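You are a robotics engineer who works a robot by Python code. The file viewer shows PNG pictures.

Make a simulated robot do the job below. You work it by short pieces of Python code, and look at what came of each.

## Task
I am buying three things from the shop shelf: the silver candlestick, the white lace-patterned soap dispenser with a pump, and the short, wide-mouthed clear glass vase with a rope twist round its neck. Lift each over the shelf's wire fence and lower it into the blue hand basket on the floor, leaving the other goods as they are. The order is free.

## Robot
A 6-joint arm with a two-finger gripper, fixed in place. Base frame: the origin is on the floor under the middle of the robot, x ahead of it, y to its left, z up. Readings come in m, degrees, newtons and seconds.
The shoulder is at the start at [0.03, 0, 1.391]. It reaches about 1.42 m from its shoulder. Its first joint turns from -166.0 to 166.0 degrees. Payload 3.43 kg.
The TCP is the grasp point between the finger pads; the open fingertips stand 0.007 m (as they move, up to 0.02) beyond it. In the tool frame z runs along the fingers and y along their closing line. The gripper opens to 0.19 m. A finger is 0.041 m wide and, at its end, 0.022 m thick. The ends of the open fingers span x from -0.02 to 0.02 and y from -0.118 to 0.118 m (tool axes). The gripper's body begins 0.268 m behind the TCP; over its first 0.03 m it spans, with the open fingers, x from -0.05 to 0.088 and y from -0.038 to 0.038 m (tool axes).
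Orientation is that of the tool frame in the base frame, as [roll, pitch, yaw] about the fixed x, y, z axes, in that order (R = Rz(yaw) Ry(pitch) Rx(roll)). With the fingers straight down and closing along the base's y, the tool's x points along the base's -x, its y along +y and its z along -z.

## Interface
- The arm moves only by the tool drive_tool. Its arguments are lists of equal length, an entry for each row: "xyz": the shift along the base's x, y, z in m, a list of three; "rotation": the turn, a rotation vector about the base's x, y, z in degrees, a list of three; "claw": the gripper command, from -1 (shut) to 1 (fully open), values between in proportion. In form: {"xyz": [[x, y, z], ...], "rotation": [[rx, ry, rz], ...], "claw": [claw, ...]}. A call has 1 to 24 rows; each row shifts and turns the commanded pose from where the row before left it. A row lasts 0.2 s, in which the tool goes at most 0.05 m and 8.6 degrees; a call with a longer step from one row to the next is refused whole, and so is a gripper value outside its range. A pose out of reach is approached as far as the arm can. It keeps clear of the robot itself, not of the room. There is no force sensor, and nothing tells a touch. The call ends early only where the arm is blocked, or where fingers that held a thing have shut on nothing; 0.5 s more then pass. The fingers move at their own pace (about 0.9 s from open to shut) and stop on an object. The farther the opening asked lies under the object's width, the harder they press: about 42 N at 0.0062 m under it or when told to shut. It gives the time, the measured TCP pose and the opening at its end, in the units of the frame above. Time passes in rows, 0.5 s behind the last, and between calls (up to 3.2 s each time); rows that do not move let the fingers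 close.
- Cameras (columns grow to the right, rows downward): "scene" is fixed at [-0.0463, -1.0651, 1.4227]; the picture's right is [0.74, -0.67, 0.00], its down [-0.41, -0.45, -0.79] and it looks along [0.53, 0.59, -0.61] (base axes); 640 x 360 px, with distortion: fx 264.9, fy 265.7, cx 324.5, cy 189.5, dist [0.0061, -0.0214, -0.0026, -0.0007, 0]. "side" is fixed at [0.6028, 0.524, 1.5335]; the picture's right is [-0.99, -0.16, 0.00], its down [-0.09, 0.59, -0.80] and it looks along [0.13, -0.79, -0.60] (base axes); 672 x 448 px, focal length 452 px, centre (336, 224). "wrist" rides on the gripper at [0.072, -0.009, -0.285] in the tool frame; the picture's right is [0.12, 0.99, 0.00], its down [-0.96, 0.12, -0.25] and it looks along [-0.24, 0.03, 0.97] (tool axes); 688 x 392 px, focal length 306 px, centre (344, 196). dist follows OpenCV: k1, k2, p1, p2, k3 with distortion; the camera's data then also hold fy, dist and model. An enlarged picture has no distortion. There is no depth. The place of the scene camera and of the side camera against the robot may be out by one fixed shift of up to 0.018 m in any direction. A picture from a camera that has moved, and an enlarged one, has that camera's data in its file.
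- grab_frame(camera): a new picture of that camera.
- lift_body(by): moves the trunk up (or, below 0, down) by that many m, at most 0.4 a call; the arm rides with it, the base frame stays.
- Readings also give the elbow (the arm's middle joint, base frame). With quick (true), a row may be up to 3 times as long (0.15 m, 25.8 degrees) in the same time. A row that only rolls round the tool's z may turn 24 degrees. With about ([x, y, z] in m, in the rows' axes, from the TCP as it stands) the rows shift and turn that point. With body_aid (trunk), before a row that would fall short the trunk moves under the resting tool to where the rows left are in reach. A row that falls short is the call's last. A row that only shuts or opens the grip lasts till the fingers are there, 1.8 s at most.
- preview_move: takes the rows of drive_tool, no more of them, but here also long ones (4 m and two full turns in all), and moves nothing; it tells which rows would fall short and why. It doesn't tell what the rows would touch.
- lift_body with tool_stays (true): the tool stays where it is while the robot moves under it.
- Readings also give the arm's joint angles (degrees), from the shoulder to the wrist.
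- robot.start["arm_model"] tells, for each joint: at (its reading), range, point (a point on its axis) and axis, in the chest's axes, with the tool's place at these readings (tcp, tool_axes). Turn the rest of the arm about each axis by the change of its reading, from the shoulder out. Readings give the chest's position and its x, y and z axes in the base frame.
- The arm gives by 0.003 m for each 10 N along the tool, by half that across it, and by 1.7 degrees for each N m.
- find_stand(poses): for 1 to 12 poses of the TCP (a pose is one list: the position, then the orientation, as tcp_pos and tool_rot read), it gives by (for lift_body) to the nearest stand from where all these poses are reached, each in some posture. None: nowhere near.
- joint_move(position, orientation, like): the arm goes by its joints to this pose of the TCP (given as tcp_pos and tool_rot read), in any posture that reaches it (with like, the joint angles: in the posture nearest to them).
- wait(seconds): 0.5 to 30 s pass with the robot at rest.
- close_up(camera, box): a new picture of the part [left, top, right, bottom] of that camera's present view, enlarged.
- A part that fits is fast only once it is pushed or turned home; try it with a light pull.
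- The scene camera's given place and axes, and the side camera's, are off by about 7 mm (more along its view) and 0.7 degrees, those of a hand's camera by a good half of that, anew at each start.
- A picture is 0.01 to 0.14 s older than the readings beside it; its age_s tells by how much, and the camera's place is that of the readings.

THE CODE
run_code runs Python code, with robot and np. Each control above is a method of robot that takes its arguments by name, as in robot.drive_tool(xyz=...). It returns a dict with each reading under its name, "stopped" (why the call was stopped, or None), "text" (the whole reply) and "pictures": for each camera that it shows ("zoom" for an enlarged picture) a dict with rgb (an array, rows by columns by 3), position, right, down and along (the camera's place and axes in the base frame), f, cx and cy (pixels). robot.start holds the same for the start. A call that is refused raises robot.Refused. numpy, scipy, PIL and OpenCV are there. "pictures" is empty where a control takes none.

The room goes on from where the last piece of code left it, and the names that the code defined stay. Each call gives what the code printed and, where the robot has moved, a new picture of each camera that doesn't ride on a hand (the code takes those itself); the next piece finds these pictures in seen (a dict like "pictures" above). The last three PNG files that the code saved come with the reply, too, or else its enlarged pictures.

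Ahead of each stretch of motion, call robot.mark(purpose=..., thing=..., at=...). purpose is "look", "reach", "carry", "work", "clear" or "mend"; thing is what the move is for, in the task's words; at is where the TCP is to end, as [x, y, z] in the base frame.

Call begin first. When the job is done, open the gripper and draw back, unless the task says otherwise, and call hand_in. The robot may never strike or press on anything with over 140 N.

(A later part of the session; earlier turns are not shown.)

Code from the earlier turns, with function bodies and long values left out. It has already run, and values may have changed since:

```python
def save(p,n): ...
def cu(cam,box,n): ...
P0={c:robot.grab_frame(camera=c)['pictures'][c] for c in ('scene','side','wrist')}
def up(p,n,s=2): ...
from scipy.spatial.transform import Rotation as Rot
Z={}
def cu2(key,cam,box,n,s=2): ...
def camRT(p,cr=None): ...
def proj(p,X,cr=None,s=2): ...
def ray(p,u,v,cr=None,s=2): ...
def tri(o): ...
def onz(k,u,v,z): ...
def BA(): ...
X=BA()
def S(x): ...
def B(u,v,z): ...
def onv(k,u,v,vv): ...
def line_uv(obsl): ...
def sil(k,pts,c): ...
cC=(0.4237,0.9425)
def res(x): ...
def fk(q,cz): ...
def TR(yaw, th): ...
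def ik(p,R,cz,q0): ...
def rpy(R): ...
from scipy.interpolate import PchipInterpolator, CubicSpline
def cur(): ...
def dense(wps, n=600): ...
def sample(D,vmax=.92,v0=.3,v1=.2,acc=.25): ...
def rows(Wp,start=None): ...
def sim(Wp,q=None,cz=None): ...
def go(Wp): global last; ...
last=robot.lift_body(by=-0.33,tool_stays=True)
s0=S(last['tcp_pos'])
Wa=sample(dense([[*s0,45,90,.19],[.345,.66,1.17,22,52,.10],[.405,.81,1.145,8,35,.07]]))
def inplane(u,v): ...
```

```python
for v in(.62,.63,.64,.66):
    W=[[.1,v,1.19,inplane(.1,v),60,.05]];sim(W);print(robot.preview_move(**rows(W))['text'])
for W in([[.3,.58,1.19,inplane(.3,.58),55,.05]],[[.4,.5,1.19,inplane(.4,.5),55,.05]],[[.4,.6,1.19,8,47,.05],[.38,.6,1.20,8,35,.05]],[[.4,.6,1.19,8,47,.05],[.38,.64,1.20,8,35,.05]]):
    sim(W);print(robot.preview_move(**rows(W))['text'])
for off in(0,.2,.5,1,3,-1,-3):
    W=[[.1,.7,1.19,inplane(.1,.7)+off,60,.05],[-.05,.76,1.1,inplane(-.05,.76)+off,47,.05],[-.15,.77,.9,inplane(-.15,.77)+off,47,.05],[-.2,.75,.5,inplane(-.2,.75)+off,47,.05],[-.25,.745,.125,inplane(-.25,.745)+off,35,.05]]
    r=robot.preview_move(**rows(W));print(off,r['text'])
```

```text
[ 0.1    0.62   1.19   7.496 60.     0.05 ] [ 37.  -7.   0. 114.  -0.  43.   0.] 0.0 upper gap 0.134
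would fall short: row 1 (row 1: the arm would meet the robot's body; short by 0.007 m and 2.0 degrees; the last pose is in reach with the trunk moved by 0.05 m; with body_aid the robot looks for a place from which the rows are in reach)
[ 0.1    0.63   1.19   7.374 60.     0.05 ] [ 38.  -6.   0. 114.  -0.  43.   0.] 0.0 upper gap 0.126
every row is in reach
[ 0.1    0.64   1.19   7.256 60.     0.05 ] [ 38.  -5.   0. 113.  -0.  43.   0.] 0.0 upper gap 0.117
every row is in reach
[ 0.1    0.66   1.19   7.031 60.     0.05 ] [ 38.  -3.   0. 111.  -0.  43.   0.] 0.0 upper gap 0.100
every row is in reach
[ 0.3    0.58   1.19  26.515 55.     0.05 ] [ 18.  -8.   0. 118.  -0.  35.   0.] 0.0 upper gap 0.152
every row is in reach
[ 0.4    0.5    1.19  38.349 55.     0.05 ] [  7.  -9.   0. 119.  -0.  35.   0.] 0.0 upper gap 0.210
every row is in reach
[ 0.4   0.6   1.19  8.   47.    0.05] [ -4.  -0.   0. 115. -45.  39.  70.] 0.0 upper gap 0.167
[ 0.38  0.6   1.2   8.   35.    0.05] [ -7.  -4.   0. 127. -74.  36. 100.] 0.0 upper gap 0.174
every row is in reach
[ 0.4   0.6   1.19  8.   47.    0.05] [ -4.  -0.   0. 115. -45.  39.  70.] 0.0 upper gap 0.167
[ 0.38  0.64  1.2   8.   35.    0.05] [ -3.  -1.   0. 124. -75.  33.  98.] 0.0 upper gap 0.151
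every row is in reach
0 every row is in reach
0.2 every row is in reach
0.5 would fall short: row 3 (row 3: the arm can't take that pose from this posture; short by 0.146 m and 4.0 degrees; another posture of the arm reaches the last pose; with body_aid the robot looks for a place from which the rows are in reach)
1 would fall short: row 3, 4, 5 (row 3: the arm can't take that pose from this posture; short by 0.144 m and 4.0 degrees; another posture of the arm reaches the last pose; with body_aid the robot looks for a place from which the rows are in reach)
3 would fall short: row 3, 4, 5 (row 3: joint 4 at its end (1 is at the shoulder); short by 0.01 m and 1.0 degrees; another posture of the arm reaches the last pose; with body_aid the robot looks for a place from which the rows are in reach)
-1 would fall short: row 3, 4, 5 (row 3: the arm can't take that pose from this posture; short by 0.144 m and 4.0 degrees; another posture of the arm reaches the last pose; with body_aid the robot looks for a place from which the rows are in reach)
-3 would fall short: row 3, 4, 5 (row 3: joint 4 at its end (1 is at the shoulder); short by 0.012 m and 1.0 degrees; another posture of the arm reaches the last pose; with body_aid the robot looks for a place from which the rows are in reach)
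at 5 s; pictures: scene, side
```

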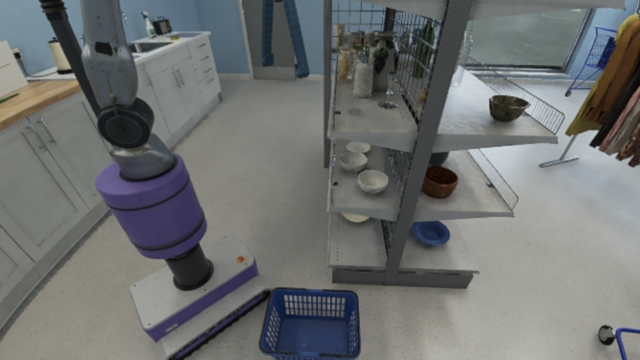

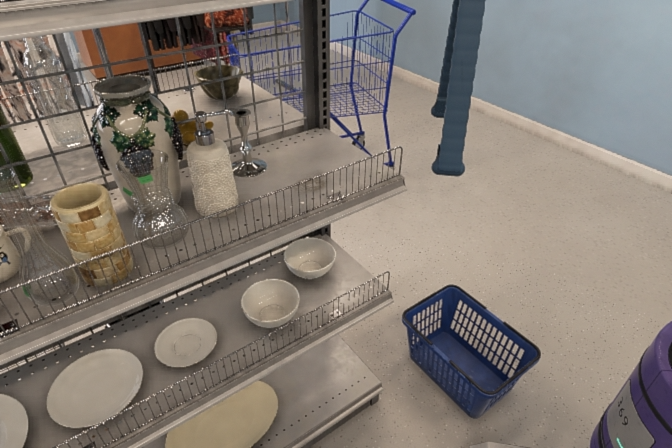

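```python
cz=last['chest position'][2];qa=np.array(last['joint angles'])
for w in([.405,.81,1.145,8,35],[.39,.70,1.15,8,35],[.385,.66,1.13,8,35]):
    qb,e=ik(B(*w[:3]),TR(w[3],w[4]),cz,[8,15,0,111,95,-23,-78]);print(w,qb.round(0),e)
    for t in np.linspace(0,1,11):
        p,R,pts=fk(qa+(qb-qa)*t,cz);print('  ',S(p).round(3),'body',S(p-R[:,2]*.28).round(3),'tips',S(p+R[:,1]*.118).round(3),S(p-R[:,1]*.118).round(3))
```

```text
[0.405, 0.81, 1.145, 8, 35] [  8.  15.   0. 111.  95. -23. -78.] 3.3186533456030137e-09
   [0.239 0.519 1.177] body [0.239 0.518 1.457] tips [0.323 0.435 1.177] [0.156 0.602 1.177]
   [0.335 0.543 1.164] body [0.28  0.527 1.438] tips [0.411 0.454 1.174] [0.259 0.633 1.154]
   [0.422 0.57  1.168] body [0.317 0.535 1.425] tips [0.493 0.477 1.184] [0.352 0.663 1.152]
   [0.493 0.602 1.182] body [0.349 0.544 1.415] tips [0.562 0.507 1.201] [0.425 0.696 1.163]
   [0.544 0.639 1.202] body [0.374 0.554 1.407] tips [0.615 0.546 1.221] [0.474 0.732 1.182]
   [0.573 0.681 1.219] body [0.392 0.565 1.399] tips [0.649 0.593 1.239] [0.497 0.769 1.2  ]
   [0.578 0.725 1.23 ] body [0.402 0.576 1.388] tips [0.663 0.644 1.248] [0.494 0.805 1.211]
   [0.561 0.765 1.228] body [0.404 0.585 1.374] tips [0.655 0.697 1.245] [0.466 0.834 1.211]
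   [0.523 0.797 1.213] body [0.399 0.59  1.355] tips [0.628 0.743 1.227] [0.419 0.85  1.199]
   [0.47  0.813 1.184] body [0.388 0.59  1.332] tips [0.582 0.778 1.193] [0.358 0.849 1.176]
   [0.405 0.81  1.145] body [0.373 0.583 1.306] tips [0.522 0.794 1.145] [0.288 0.826 1.145]
[0.39, 0.7, 1.15, 8, 35] [  2.   6.   0. 123.  93. -28. -71.] 1.761332470905242e-12
   [0.239 0.519 1.177] body [0.239 0.518 1.457] tips [0.323 0.435 1.177] [0.156 0.602 1.177]
   [0.337 0.534 1.164] body [0.282 0.517 1.438] tips [0.413 0.444 1.174] [0.261 0.624 1.154]
   [0.424 0.55  1.167] body [0.32  0.514 1.425] tips [0.495 0.457 1.183] [0.353 0.643 1.151]
   [0.496 0.569 1.181] body [0.353 0.512 1.415] tips [0.565 0.475 1.2  ] [0.427 0.663 1.162]
   [0.547 0.593 1.2  ] body [0.378 0.51  1.407] tips [0.618 0.501 1.22 ] [0.476 0.686 1.179]
   [0.575 0.622 1.217] body [0.394 0.509 1.398] tips [0.651 0.535 1.238] [0.499 0.71  1.196]
   [0.579 0.654 1.226] body [0.403 0.508 1.387] tips [0.664 0.574 1.247] [0.495 0.733 1.206]
   [0.56  0.682 1.225] body [0.402 0.506 1.373] tips [0.655 0.614 1.244] [0.466 0.751 1.205]
   [0.52  0.703 1.21 ] body [0.394 0.5   1.355] tips [0.624 0.65  1.226] [0.416 0.757 1.194]
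   [0.462 0.711 1.184] body [0.379 0.49  1.334] tips [0.574 0.675 1.194] [0.35  0.746 1.174]
   [0.39 0.7  1.15] body [0.358 0.473 1.311] tips [0.507 0.684 1.15 ] [0.273 0.716 1.15 ]
[0.385, 0.66, 1.13, 8, 35] [ -1.   5.   0. 128.  88. -31. -64.] 5.186820342138726e-10
   [0.239 0.519 1.177] body [0.239 0.518 1.457] tips [0.323 0.435 1.177] [0.156 0.602 1.177]
   [0.335 0.531 1.161] body [0.282 0.514 1.435] tips [0.412 0.442 1.17 ] [0.259 0.62  1.152]
   [0.422 0.542 1.16 ] body [0.321 0.507 1.419] tips [0.494 0.45  1.175] [0.35  0.635 1.144]
   [0.493 0.557 1.169] body [0.354 0.501 1.406] tips [0.563 0.464 1.188] [0.422 0.649 1.15 ]
   [0.544 0.575 1.182] body [0.38  0.495 1.395] tips [0.616 0.485 1.204] [0.471 0.666 1.161]
   [0.572 0.598 1.195] body [0.397 0.489 1.383] tips [0.65  0.512 1.217] [0.495 0.684 1.172]
   [0.578 0.624 1.2  ] body [0.405 0.483 1.37 ] tips [0.663 0.546 1.223] [0.492 0.702 1.178]
   [0.559 0.648 1.197] body [0.404 0.476 1.354] tips [0.654 0.581 1.217] [0.464 0.715 1.176]
   [0.519 0.665 1.182] body [0.394 0.466 1.335] tips [0.624 0.612 1.199] [0.415 0.717 1.165]
   [0.46  0.67  1.159] body [0.377 0.452 1.313] tips [0.572 0.635 1.169] [0.348 0.706 1.148]
   [0.385 0.66  1.13 ] body [0.353 0.433 1.291] tips [0.502 0.644 1.13 ] [0.268 0.676 1.13 ]
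at 5 s; pictures: none, as the robot has not moved
```

```python
w=[.335,.62,1.14,23,34]
qb,e=ik(B(*w[:3]),TR(w[3],w[4]),cz,[8,15,0,111,20,-23,-18]);print(w,qb.round(0),e)
for t in np.linspace(0,1,11):
    p,R,pts=fk(qa+(qb-qa)*t,cz);print('  ',S(p).round(3),'body',S(p-R[:,2]*.28).round(3),'tips',S(p+R[:,1]*.118).round(3),S(p-R[:,1]*.118).round(3))
Wa=sample(dense([[*w,.19],[.385,.72,1.145,13,35,.10],[.407,.825,1.14,8,35,.07]]),vmax=.7)
q=sim(Wa,qb)
print('carry')
Wc=sample(dense([[*cC,1.098,8,35,0],[.42,.92,1.12,8,35,0],[.40,.80,1.205,6,35,0],[.35,.68,1.22,-2,35,0],[.2,.64,1.20,-15,35,0],[.02,.70,1.13,-25,35,0],[-.15,.78,.95,-25,35,0],[-.24,.78,.65,-25,35,0],[-.255,.745,.36,-25,35,0]]))
q=sim(Wc,q)
```

```text
[0.335, 0.62, 1.14, 23, 34] [ 13.  -5.   0. 139.  42. -12. -36.] 1.8444087841230484e-07
   [0.239 0.519 1.177] body [0.239 0.518 1.457] tips [0.323 0.435 1.177] [0.156 0.602 1.177]
   [0.284 0.529 1.157] body [0.255 0.511 1.435] tips [0.366 0.444 1.16 ] [0.203 0.614 1.154]
   [0.326 0.539 1.144] body [0.269 0.502 1.415] tips [0.406 0.453 1.149] [0.245 0.624 1.138]
   [0.361 0.548 1.135] body [0.28  0.492 1.397] tips [0.442 0.463 1.142] [0.28  0.634 1.129]
   [0.389 0.559 1.131] body [0.287 0.482 1.381] tips [0.471 0.475 1.139] [0.306 0.642 1.124]
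   [0.407 0.57  1.13 ] body [0.291 0.471 1.365] tips [0.492 0.489 1.138] [0.321 0.651 1.122]
   [0.415 0.582 1.131] body [0.291 0.46  1.351] tips [0.504 0.505 1.139] [0.326 0.658 1.124]
   [0.412 0.594 1.133] body [0.286 0.448 1.337] tips [0.506 0.522 1.14 ] [0.318 0.665 1.126]
   [0.398 0.605 1.136] body [0.277 0.435 1.323] tips [0.496 0.54  1.141] [0.299 0.669 1.13 ]
   [0.372 0.614 1.138] body [0.263 0.422 1.31 ] tips [0.476 0.558 1.141] [0.268 0.67  1.135]
   [0.335 0.62  1.14 ] body [0.244 0.406 1.297] tips [0.444 0.574 1.14 ] [0.226 0.666 1.14 ]
[ 0.346  0.636  1.142 20.948 34.252  0.17 ] [ 11.  -3.   0. 136.  55. -14. -47.] 0.0 upper gap 0.194
[ 0.36   0.662  1.143 18.011 34.608  0.142] [  9.  -0.   0. 132.  69. -16. -58.] 0.0 upper gap 0.179
[ 0.375  0.691  1.145 15.179 34.896  0.117] [  7.   3.   0. 128.  79. -19. -65.] 0.0 upper gap 0.162
[ 0.386  0.722  1.145 12.867 35.     0.099] [  7.   7.   0. 123.  84. -20. -69.] 0.0 upper gap 0.143
[ 0.394  0.753  1.144 10.964 35.     0.086] [  7.  10.   0. 119.  88. -22. -72.] 0.0 upper gap 0.117
[ 0.401  0.785  1.143  9.382 35.     0.076] [  8.  13.   0. 115.  92. -22. -75.] 0.0 upper gap 0.092
[ 0.405  0.81   1.141  8.421 35.     0.071] [  9.  15.   0. 112.  94. -23. -77.] 0.0 upper gap 0.074
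[ 0.407  0.825  1.14   8.    35.     0.07 ] [  9.  16.   0. 110.  95. -23. -78.] 0.0 upper gap 0.066
carry
[ 0.421  0.928  1.113  8.    35.     0.   ] [ 13.  26.   0.  98.  99. -20. -85.] 0.0 upper gap 0.029
[ 0.417  0.903  1.135  7.943 35.     0.   ] [ 12.  23.   0. 100. 102. -20. -88.] 0.0 upper gap 0.025
[ 0.413  0.871  1.164  7.56  35.     0.   ] [ 11.  19.   0. 102. 107. -22. -92.] 0.0 upper gap 0.020
[ 0.407  0.834  1.191  6.842 35.     0.   ] [  9.  15.   0. 104. 110. -25. -94.] 0.0 upper gap 0.031
[ 0.398  0.793  1.207  5.785 35.     0.   ] [  7.  11.   0. 108. 111. -28. -93.] 0.0 upper gap 0.059
[ 0.386  0.749  1.213  3.799 35.     0.   ] [  4.   8.   0. 111. 110. -32. -90.] 0.0 upper gap 0.079
[ 0.37   0.707  1.218  0.942 35.     0.   ] [  0.   5.   0. 115. 110. -37. -86.] 0.0 upper gap 0.101
[ 0.34   0.674  1.22  -3.157 35.     0.   ] [ -2.   2.   0. 118. 111. -42. -83.] 0.0 upper gap 0.118
[ 0.298  0.657  1.216 -7.258 35.     0.   ] [ -2.  -0.   0. 121. 111. -45. -80.] 0.0 upper gap 0.129
[  0.255   0.646   1.21  -10.942  35.      0.   ] [ -1.  -2.   0. 123. 110. -47. -77.] 0.0 upper gap 0.138
[  0.21    0.64    1.202 -14.298  35.      0.   ] [  2.  -3.   0. 126. 110. -47. -76.] 0.0 upper gap 0.146
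[  0.166   0.644   1.192 -17.395  35.      0.   ] [  5.  -4.   0. 128. 108. -46. -74.] 0.0 upper gap 0.150
[  0.124   0.655   1.179 -20.37   35.      0.   ] [ 10.  -3.   0. 130. 106. -44. -72.] 0.0 upper gap 0.152
[  0.084   0.671   1.163 -22.867  35.      0.   ] [ 15.  -2.   0. 131. 102. -42. -69.] 0.0 upper gap 0.152
[  0.046   0.689   1.145 -24.561  35.      0.   ] [ 20.  -0.   0. 132.  97. -39. -65.] 0.0 upper gap 0.155
[  0.009   0.704   1.123 -25.     35.      0.   ] [ 26.   2.   0. 133.  90. -35. -60.] 0.0 upper gap 0.151
[ -0.025   0.721   1.099 -25.     35.      0.   ] [ 31.   4.   0. 134.  80. -32. -53.] 0.0 upper gap 0.160
[ -0.057   0.739   1.071 -25.     35.      0.   ] [ 36.   7.   0. 135.  68. -30. -44.] 0.0 upper gap 0.178
[ -0.086   0.755   1.041 -25.     35.      0.   ] [ 40.  11.   0. 136.  56. -30. -34.] 0.0 upper gap 0.198
[ -0.114   0.769   1.007 -25.     35.      0.   ] [ 44.  15.   0. 136.  44. -31. -24.] 0.0 upper gap 0.221
[ -0.139   0.779   0.971 -25.     35.      0.   ] [ 47.  20.   0. 136.  35. -34. -16.] 0.0 upper gap 0.248
[ -0.16   0.78   0.93 -25.    35.     0.  ] [ 50.  24.   0. 138.  27. -38. -10.] 0.0 upper gap 0.280
[ -0.178   0.78    0.889 -25.     35.      0.   ] [ 52.  29.   0. 138.  22. -43.  -6.] 0.0 upper gap 0.314
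[ -0.194   0.78    0.846 -25.     35.      0.   ] [ 54.  35.   0. 139.  18. -49.  -3.] 0.0 upper gap 0.350
[ -0.209   0.78    0.803 -25.     35.      0.   ] [ 56.  40.   0. 138.  15. -53.  -1.] 0.0 upper gap 0.388
[ -0.221   0.78    0.759 -25.     35.      0.   ] [ 57.  46.   0. 137.  12. -58.   1.] 0.0 upper gap 0.427
[ -0.231   0.78    0.714 -25.     35.      0.   ] [ 59.  51.   0. 136.  11. -62.   2.] 0.0 upper gap 0.467
[ -0.238   0.78    0.67  -25.     35.      0.   ] [ 59.  57.   0. 134.  10. -66.   2.] 0.0 upper gap 0.506
[ -0.242   0.78    0.624 -25.     35.      0.   ] [ 60.  62.   0. 132.   9. -69.   3.] 0.0 upper gap 0.546
[ -0.246   0.777   0.579 -25.     35.      0.   ] [ 60.  67.   0. 129.   8. -71.   3.] 0.0 upper gap 0.588
[ -0.249   0.772   0.534 -25.     35.      0.   ] [ 61.  72.   0. 126.   8. -74.   3.] 0.0 upper gap 0.630
[ -0.252   0.767   0.489 -25.     35.      0.   ] [ 61.  77.   0. 123.   7. -76.   3.] 0.0 upper gap 0.673
[ -0.254   0.759   0.444 -25.     35.      0.   ] [ 62.  82.   0. 120.   7. -77.   3.] 0.0 upper gap 0.716
[ -0.255   0.753   0.404 -25.     35.      0.   ] [ 62.  86.   0. 117.   6. -78.   3.] 0.0 upper gap 0.754
[ -0.255   0.748   0.376 -25.     35.      0.   ] [ 63.  89.   0. 115.   6. -79.   3.] 0.0 upper gap 0.781
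[ -0.255   0.745   0.36  -25.     35.      0.   ] [ 63.  91.   0. 113.   6. -79.   3.] 0.0 upper gap 0.797
at 5 s; pictures: none, as the robot has not moved
```

```python
w=[.335,.625,1.135,24.5,34]
qb,e=ik(B(*w[:3]),TR(w[3],w[4]),cz,[8,15,0,111,20,-23,-18]);print(qb)
robot.mark(purpose='reach',thing='silver candlestick',at=B(.4237,.9425,1.098).round(3).tolist())
last=robot.joint_move(position=B(*w[:3]).tolist(),orientation=rpy(TR(w[3],w[4])).tolist(),like=qb.tolist());print(last['text'])
Wa=sample(dense([[*w,.19],[.385,.72,1.138,13,35,.10],[.406,.815,1.13,8,35,.07]]),vmax=.7)
pv=robot.preview_move(**rows(Wa))['text'];print(pv)
if not last['stopped'] and last['joint angles'][5]<0 and pv.startswith('every'):
    go(Wa)
def gf(key,cam,n,s=2):
    p=dict(robot.grab_frame(camera=cam)['pictures'][cam]);p['cam']=cam;Z[key]=p;up(p,n,s);return p
gf('w4','wrist','a.png');gf('s7','side','b.png');cu2('c7','scene',[200,0,430,130],'c.png')
```

```text
[ 14.5094  -4.7046   0.     138.907   26.5852 -11.1675 -22.7916]
time: 9.2
tcp_pos: [0.6779, -0.2042, 1.1354]
tool_rot: [180.0, 55.8, 159.7]
opening: 0.19
joint angles: [14.7, -4.9, 0.0, 138.8, 25.6, -10.7, -22.1]
elbow: [0.0264, 0.0002, 1.633]
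trunk travel left (down, up): [-0.038, 0.402]
chest position: [0.0008, -0.0004, 1.0612]
chest axes: [[1.0, 0.0, -0.0002], [0.0, 1.0, 0.0], [0.0002, 0.0, 1.0]]
every row is in reach
time: 11.5
tcp_pos: [0.8671, -0.2905, 1.1288]
tool_rot: [-179.6, 54.8, 143.4]
opening: 0.0705
joint angles: [8.6, 16.4, 0.0, 111.4, 91.6, -22.9, -74.7]
elbow: [0.2331, -0.0302, 1.5975]
joints allow a turn about the tool's z of: [240.0, -100.0]
trunk travel left (down, up): [-0.038, 0.402]
chest position: [0.0015, -0.0005, 1.0612]
chest axes: [[1.0, 0.0, -0.0009], [0.0, 1.0, 0.0001], [0.0009, -0.0001, 1.0]]
shelf frame [0.4077 0.8185 1.1288]
c7 {'f': 731.2, 'cx': 345.8, 'cy': 521.3}
at 12 s; pictures: scene, side, a.png, b.png, c.png
```

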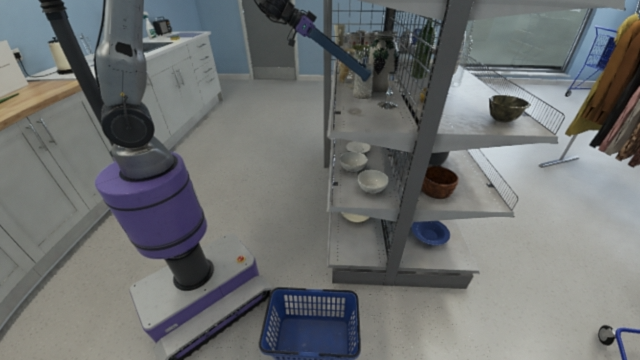

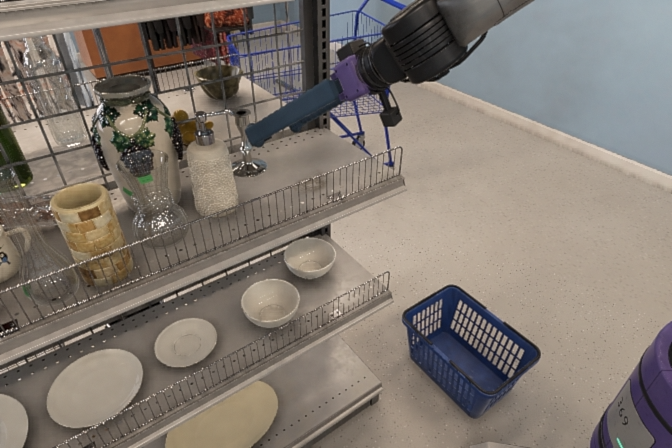

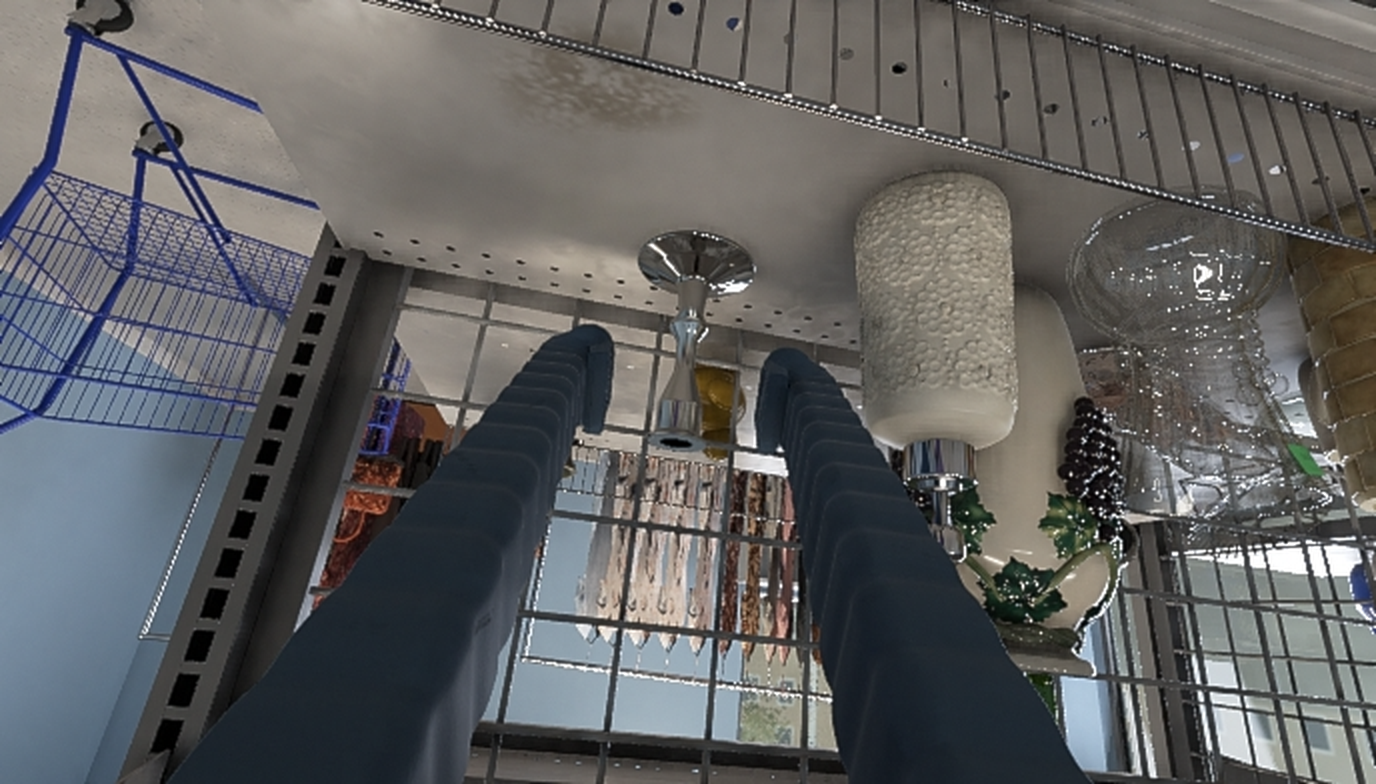

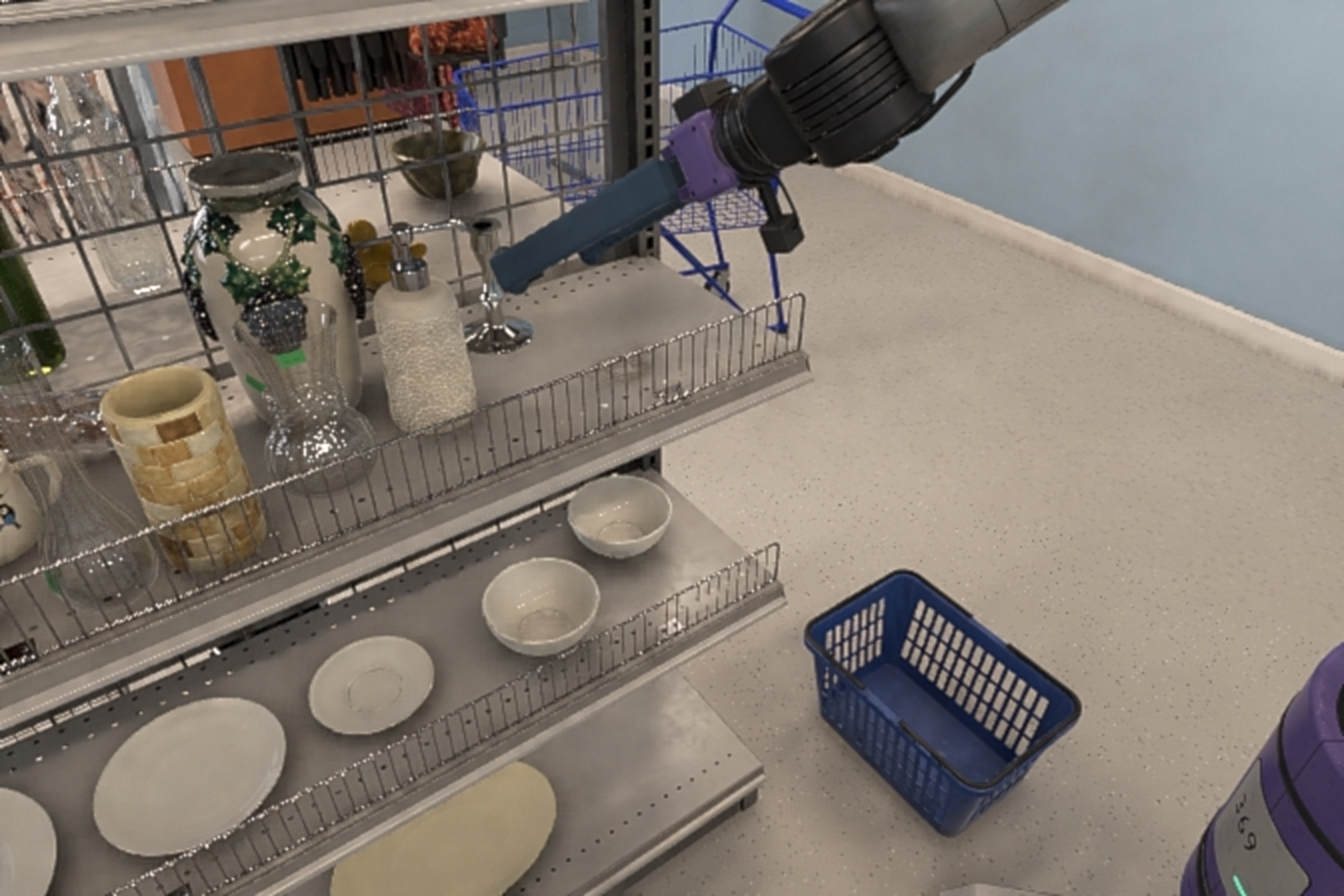

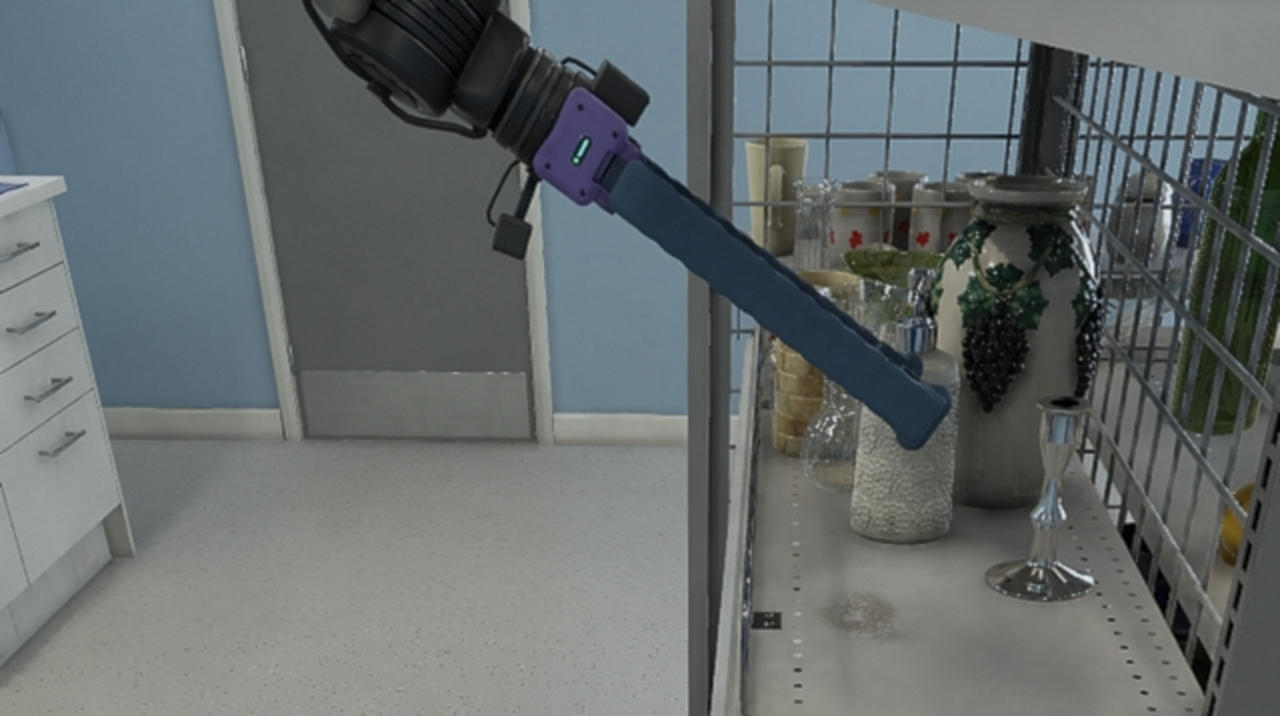

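```python
def ontool(k,u,v,y=0):
    p,R=cur();t,d=ray(Z[k],u,v);t=(t-p)@R;d=d@R;return (t+d*(y-t[1])/d[1]).round(3)
print('cam',[ontool('c7',*a) for a in[(492,247),(522,260),(533,228),(501,212),(487,215)]])
print('box',[ontool('c7',*a) for a in[(606,60),(650,97),(565,57)]])
print('wrist',[ontool('c7',*a) for a in[(529,38),(503,5),(480,136),(410,122),(370,92),(320,35),(440,114)]])
print('purple',[ontool('c7',*a,y=-.02) for a in[(585,205),(532,165),(578,87),(628,125)]])
print('finger',[ontool('c7',*a,y=-.046) for a in[(910,448),(950,400),(933,428),(800,362),(830,320)]])
print('side',[ontool('s7',*a) for a in[(765,62),(825,2),(715,78),(675,100),(830,167),(890,152),(940,108),(772,254),(803,238)]])
for n,o in{'ctop':[('s1',457,162),('c1',688,203),('w4',676,441)],'cbase':[('s1',492,433),('c1',658,432),('w4',696,266)]}.items():
    print(n,S(tri(o)),proj(Z['w4'],X[n]),S(onv(*o[-1],cC[1])))
print(Z['w4']['position'],cur()[0]+cur()[1]@[0.072,-0.009,-0.285])
cu2('s8','side',[290,0,530,150],'a.png');cu2('w5','wrist',[260,100,430,240],'b.png')
```

```text
cam [array([ 0.088,  0.   , -0.308]), array([ 0.084,  0.   , -0.286]), array([ 0.062,  0.   , -0.29 ]), array([ 0.066,  0.   , -0.314]), array([ 0.073,  0.   , -0.321])]
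box [array([-0.049,  0.   , -0.301]), array([-0.048,  0.   , -0.266]), array([-0.035,  0.   , -0.324])]
wrist [array([-0.03 ,  0.   , -0.349]), array([-0.036,  0.   , -0.372]), array([ 0.035,  0.   , -0.348]), array([ 0.054,  0.   , -0.39 ]), array([ 0.054,  0.   , -0.42 ]), array([ 0.045,  0.   , -0.46 ]), array([ 0.039,  0.   , -0.376])]
purple [array([ 0.028, -0.02 , -0.27 ]), array([ 0.028, -0.02 , -0.312]), array([-0.027, -0.02 , -0.31 ]), array([-0.027, -0.02 , -0.271])]
finger [array([ 0.024, -0.046,  0.013]), array([-0.019, -0.046,  0.016]), array([ 0.003, -0.046,  0.018]), array([ 0.022, -0.046, -0.093]), array([-0.011, -0.046, -0.092])]
side [array([-0.038,  0.   , -0.356]), array([-0.047,  0.   , -0.42 ]), array([-0.048,  0.   , -0.306]), array([-0.052,  0.   , -0.257]), array([ 0.046,  0.   , -0.376]), array([ 0.054,  0.   , -0.426]), array([ 0.043,  0.   , -0.471]), array([ 0.085,  0.   , -0.293]), array([ 0.083,  0.   , -0.329])]
ctop [0.4243 0.942  1.1185] [674.3606 440.8665] [0.425  0.9425 1.1183]
cbase [0.4243 0.9432 0.9803] [694.0895 265.0783] [0.425  0.9425 0.9809]
[ 0.6425 -0.1325  1.2316] [ 0.6426 -0.1325  1.2343]
s8 {'f': 1265.9, 'cx': 128.8, 'cy': 627.2}
w5 {'f': 858.1, 'cx': 341.2, 'cy': 268.8}
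at 12 s; pictures: a.png, b.png
```

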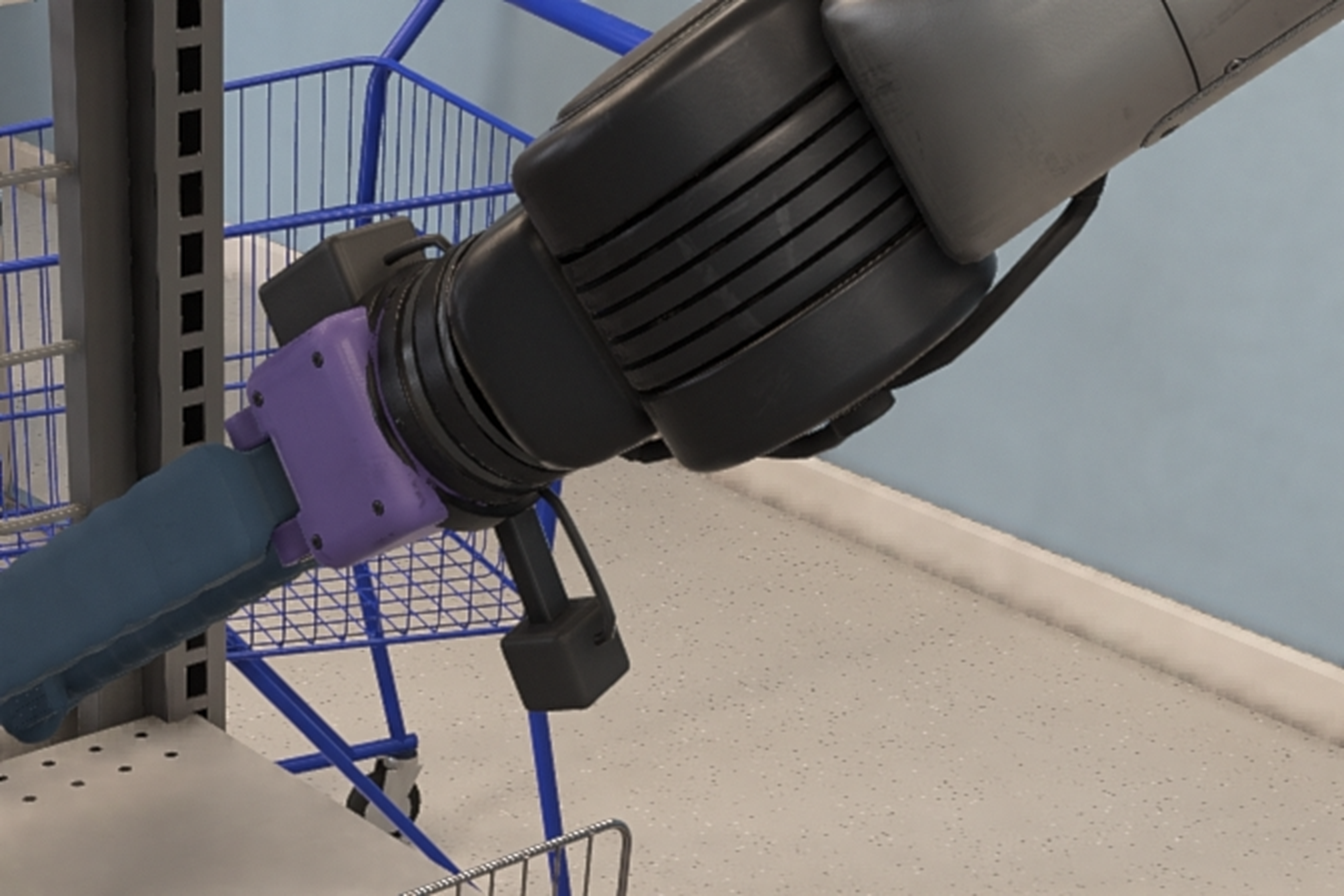

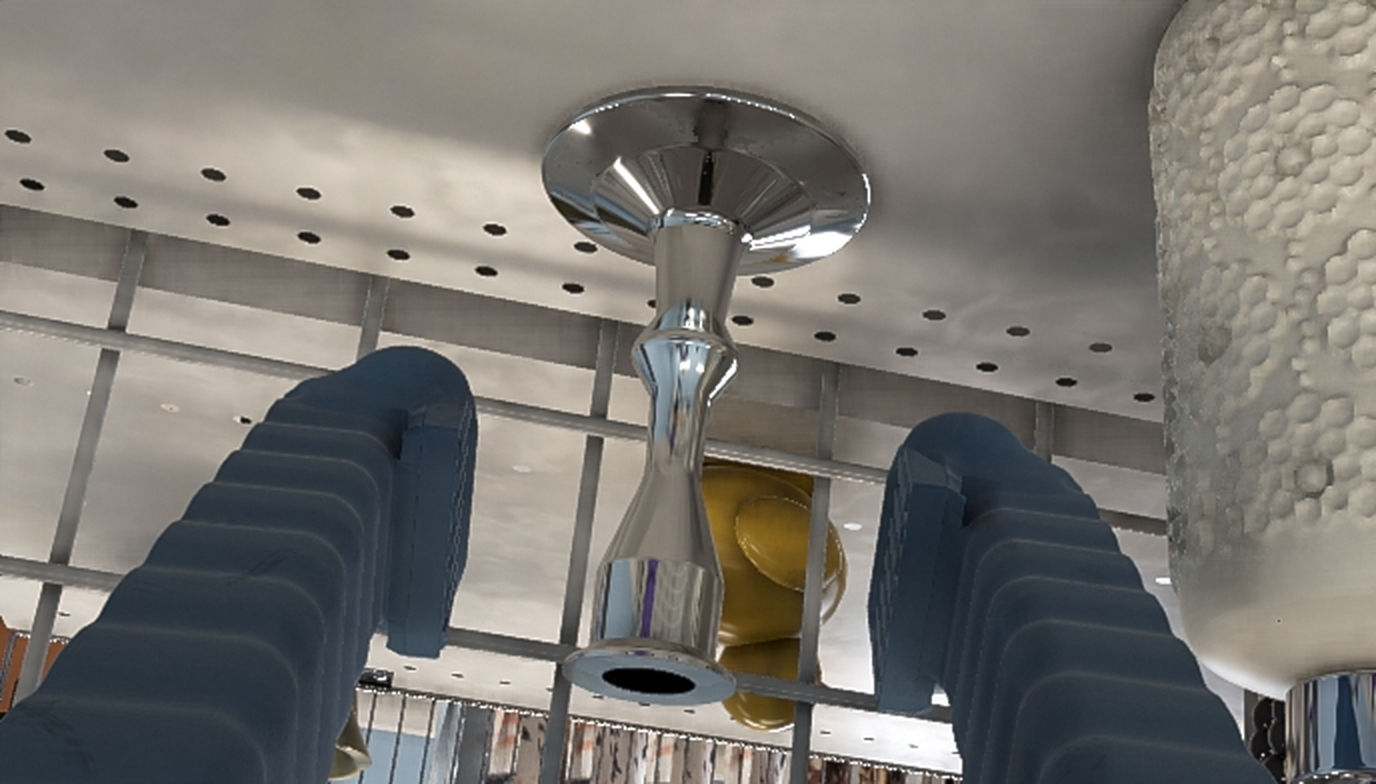

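```python
r=robot.grab_frame(camera='wrist');print(r['text'],[k for k in r])
p0=np.array(robot.start['tcp_pos']);R0=Rot.from_euler('xyz',robot.start['tool_rot'],degrees=True).as_matrix()
w0=P0['wrist'];Rc0=np.array([w0['right'],w0['down'],w0['along']]).T;Rtc=R0.T@Rc0;ttc=R0.T@(w0['position']-p0)
def cur():
    w=robot.grab_frame(camera='wrist')['pictures']['wrist'];R=Rot.from_matrix(np.array([w['right'],w['down'],w['along']]).T@Rtc.T).as_matrix();return w['position']-R@ttc,R
def state():
    p,R=cur();z=S(R[:,2]);return [*S(p),np.degrees(np.arctan2(z[0],z[1])),np.degrees(np.arcsin(-z[2]))]
print(state())
Wa=sample(dense([[*state(),.07],[.4195,.905,1.10,8,36,.07],[.4245,.9435,1.088,8,36,.07]]),vmax=.55,v1=.12,acc=.15)
sim(Wa);pv=robot.preview_move(**rows(Wa))['text'];print(pv)
go(Wa);print(state())
cu2('w5','wrist',[260,100,430,240],'a.png');cu2('c7','scene',[260,0,430,130],'b.png')
```

```text
taken ['stopped', 'text', 'taken', 'pictures']
[np.float64(0.40992556990026063), np.float64(0.8180613839098496), np.float64(1.1290883024012288), np.float64(8.258573068528413), np.float64(35.02352091206257)]
[ 0.411  0.834  1.124  8.183 35.308  0.07 ] [  9.  18.   0. 110.  92. -22. -76.] 0.0 upper gap 0.072
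[ 0.414  0.855  1.116  8.096 35.637  0.07 ] [ 10.  20.   0. 107.  94. -21. -78.] 0.0 upper gap 0.064
[ 0.416  0.879  1.109  8.029 35.891  0.07 ] [ 11.  22.   0. 104.  95. -21. -80.] 0.0 upper gap 0.055
[ 0.419  0.902  1.101  8.    35.998  0.07 ] [ 12.  25.   0. 102.  97. -20. -82.] 0.0 upper gap 0.047
[ 0.422  0.922  1.095  8.    36.     0.07 ] [ 13.  26.   0.  99.  98. -19. -84.] 0.0 upper gap 0.041
[ 0.423  0.935  1.09   8.    36.     0.07 ] [ 14.  28.   0.  98.  99. -19. -85.] 0.0 upper gap 0.036
[ 0.424  0.944  1.088  8.    36.     0.07 ] [ 14.  29.   0.  97. 100. -19. -86.] 0.0 upper gap 0.033
every row is in reach
time: 14.2
tcp_pos: [0.9646, -0.3686, 1.0882]
tool_rot: [179.9, 54.0, 142.3]
opening: 0.0705
joint angles: [13.8, 28.1, 0.0, 96.9, 99.4, -19.2, -85.4]
elbow: [0.3273, -0.0752, 1.5469]
joints allow a turn about the tool's z of: [260.0, -90.0]
trunk travel left (down, up): [-0.038, 0.402]
chest position: [0.0015, -0.0005, 1.0612]
chest axes: [[1.0, 0.0, -0.0008], [0.0, 1.0, 0.0], [0.0008, 0.0, 1.0]]
shelf frame [0.4214 0.9427 1.0882]
[np.float64(0.4217685814163853), np.float64(0.9426225235447169), np.float64(1.091341848785802), np.float64(7.764291461709972), np.float64(35.857618841367064)]
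w5 {'f': 858.1, 'cx': 341.2, 'cy': 268.8}
c7 {'f': 731.8, 'cx': 262.6, 'cy': 521.6}
at 14 s; pictures: scene, side, a.png, b.png
```

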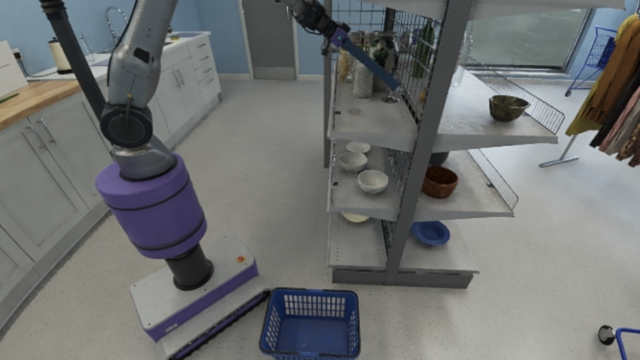

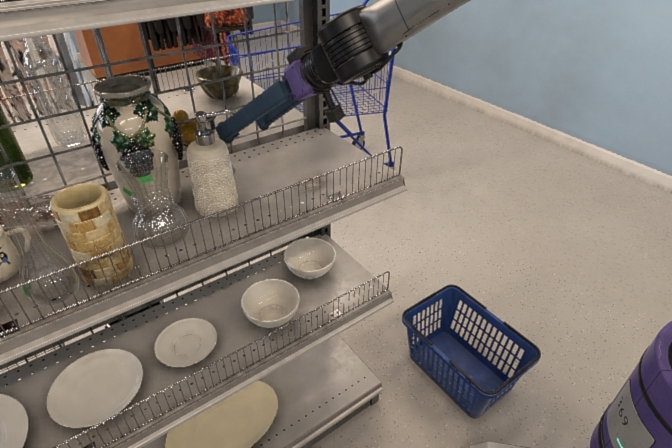

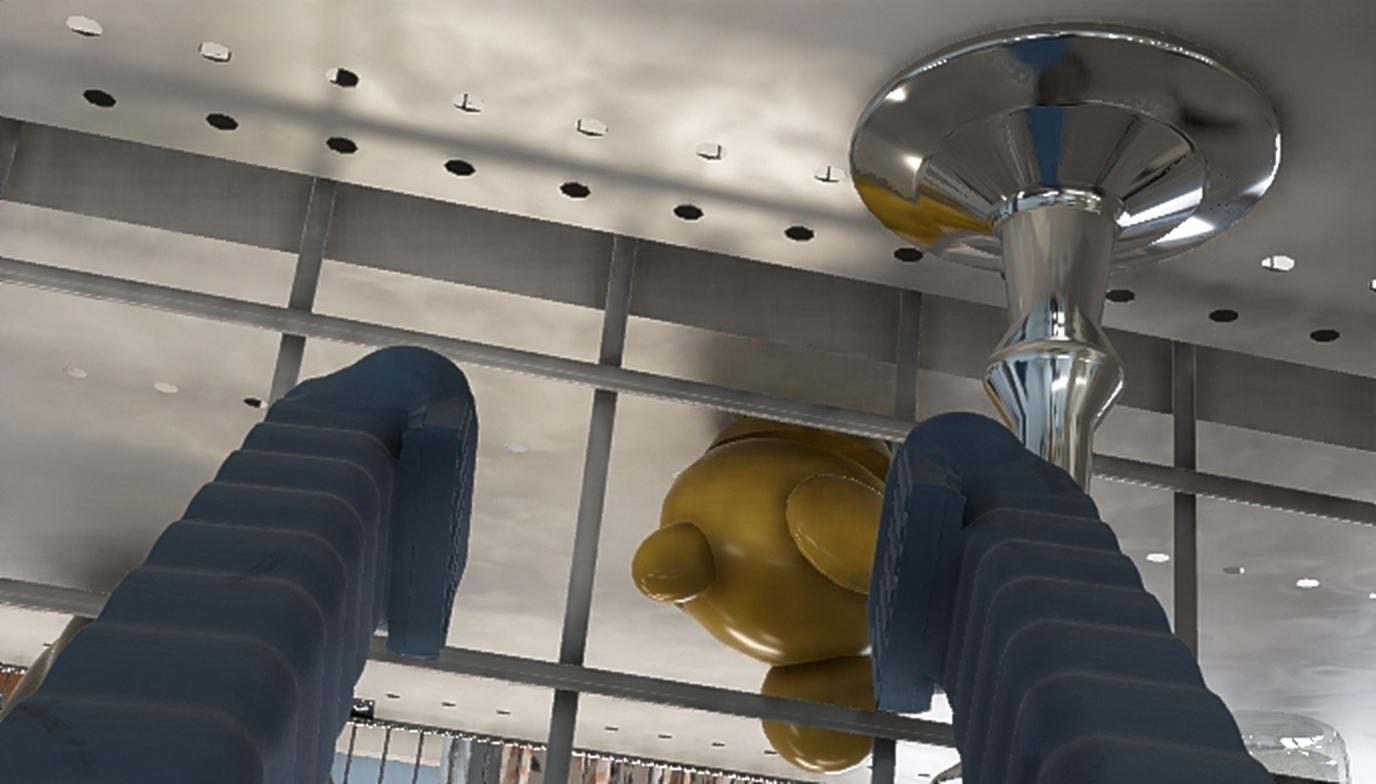

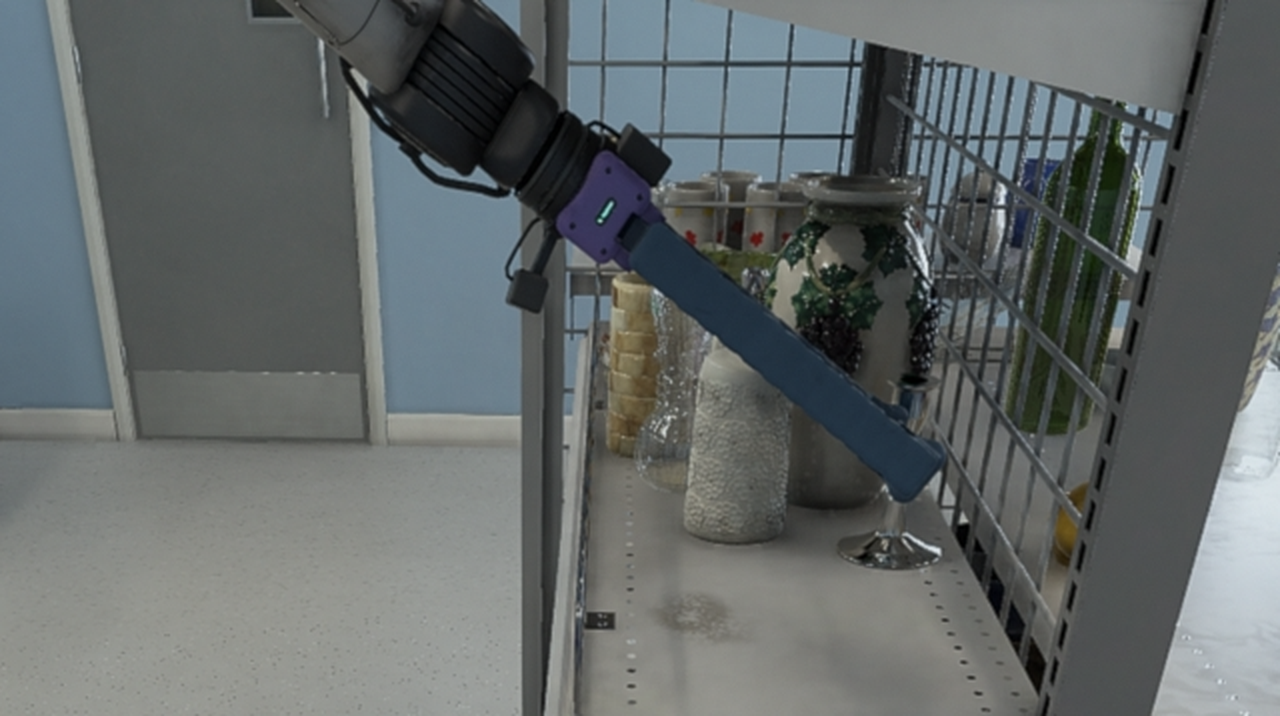

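```python
print('new base',S(tri([('w5',1066,150),('c7',890,549)])),S(onz('w5',1066,150,.98)),S(onz('c7',890,549,.98)))
gf('w6','wrist','a.png');cu2('s9','side',[150,80,420,260],'b.png');cu2('c8','scene',[300,45,470,145],'c.png')
```

```text
new base [0.4975 0.9666 0.9806] [0.4975 0.9664 0.98  ] [0.5009 0.9675 0.98  ]
s9 {'f': 1125.3, 'cx': 462.9, 'cy': 358.4}
c8 {'f': 951.8, 'cx': 101.8, 'cy': 517.0}
at 14 s; pictures: a.png, b.png, c.png
```

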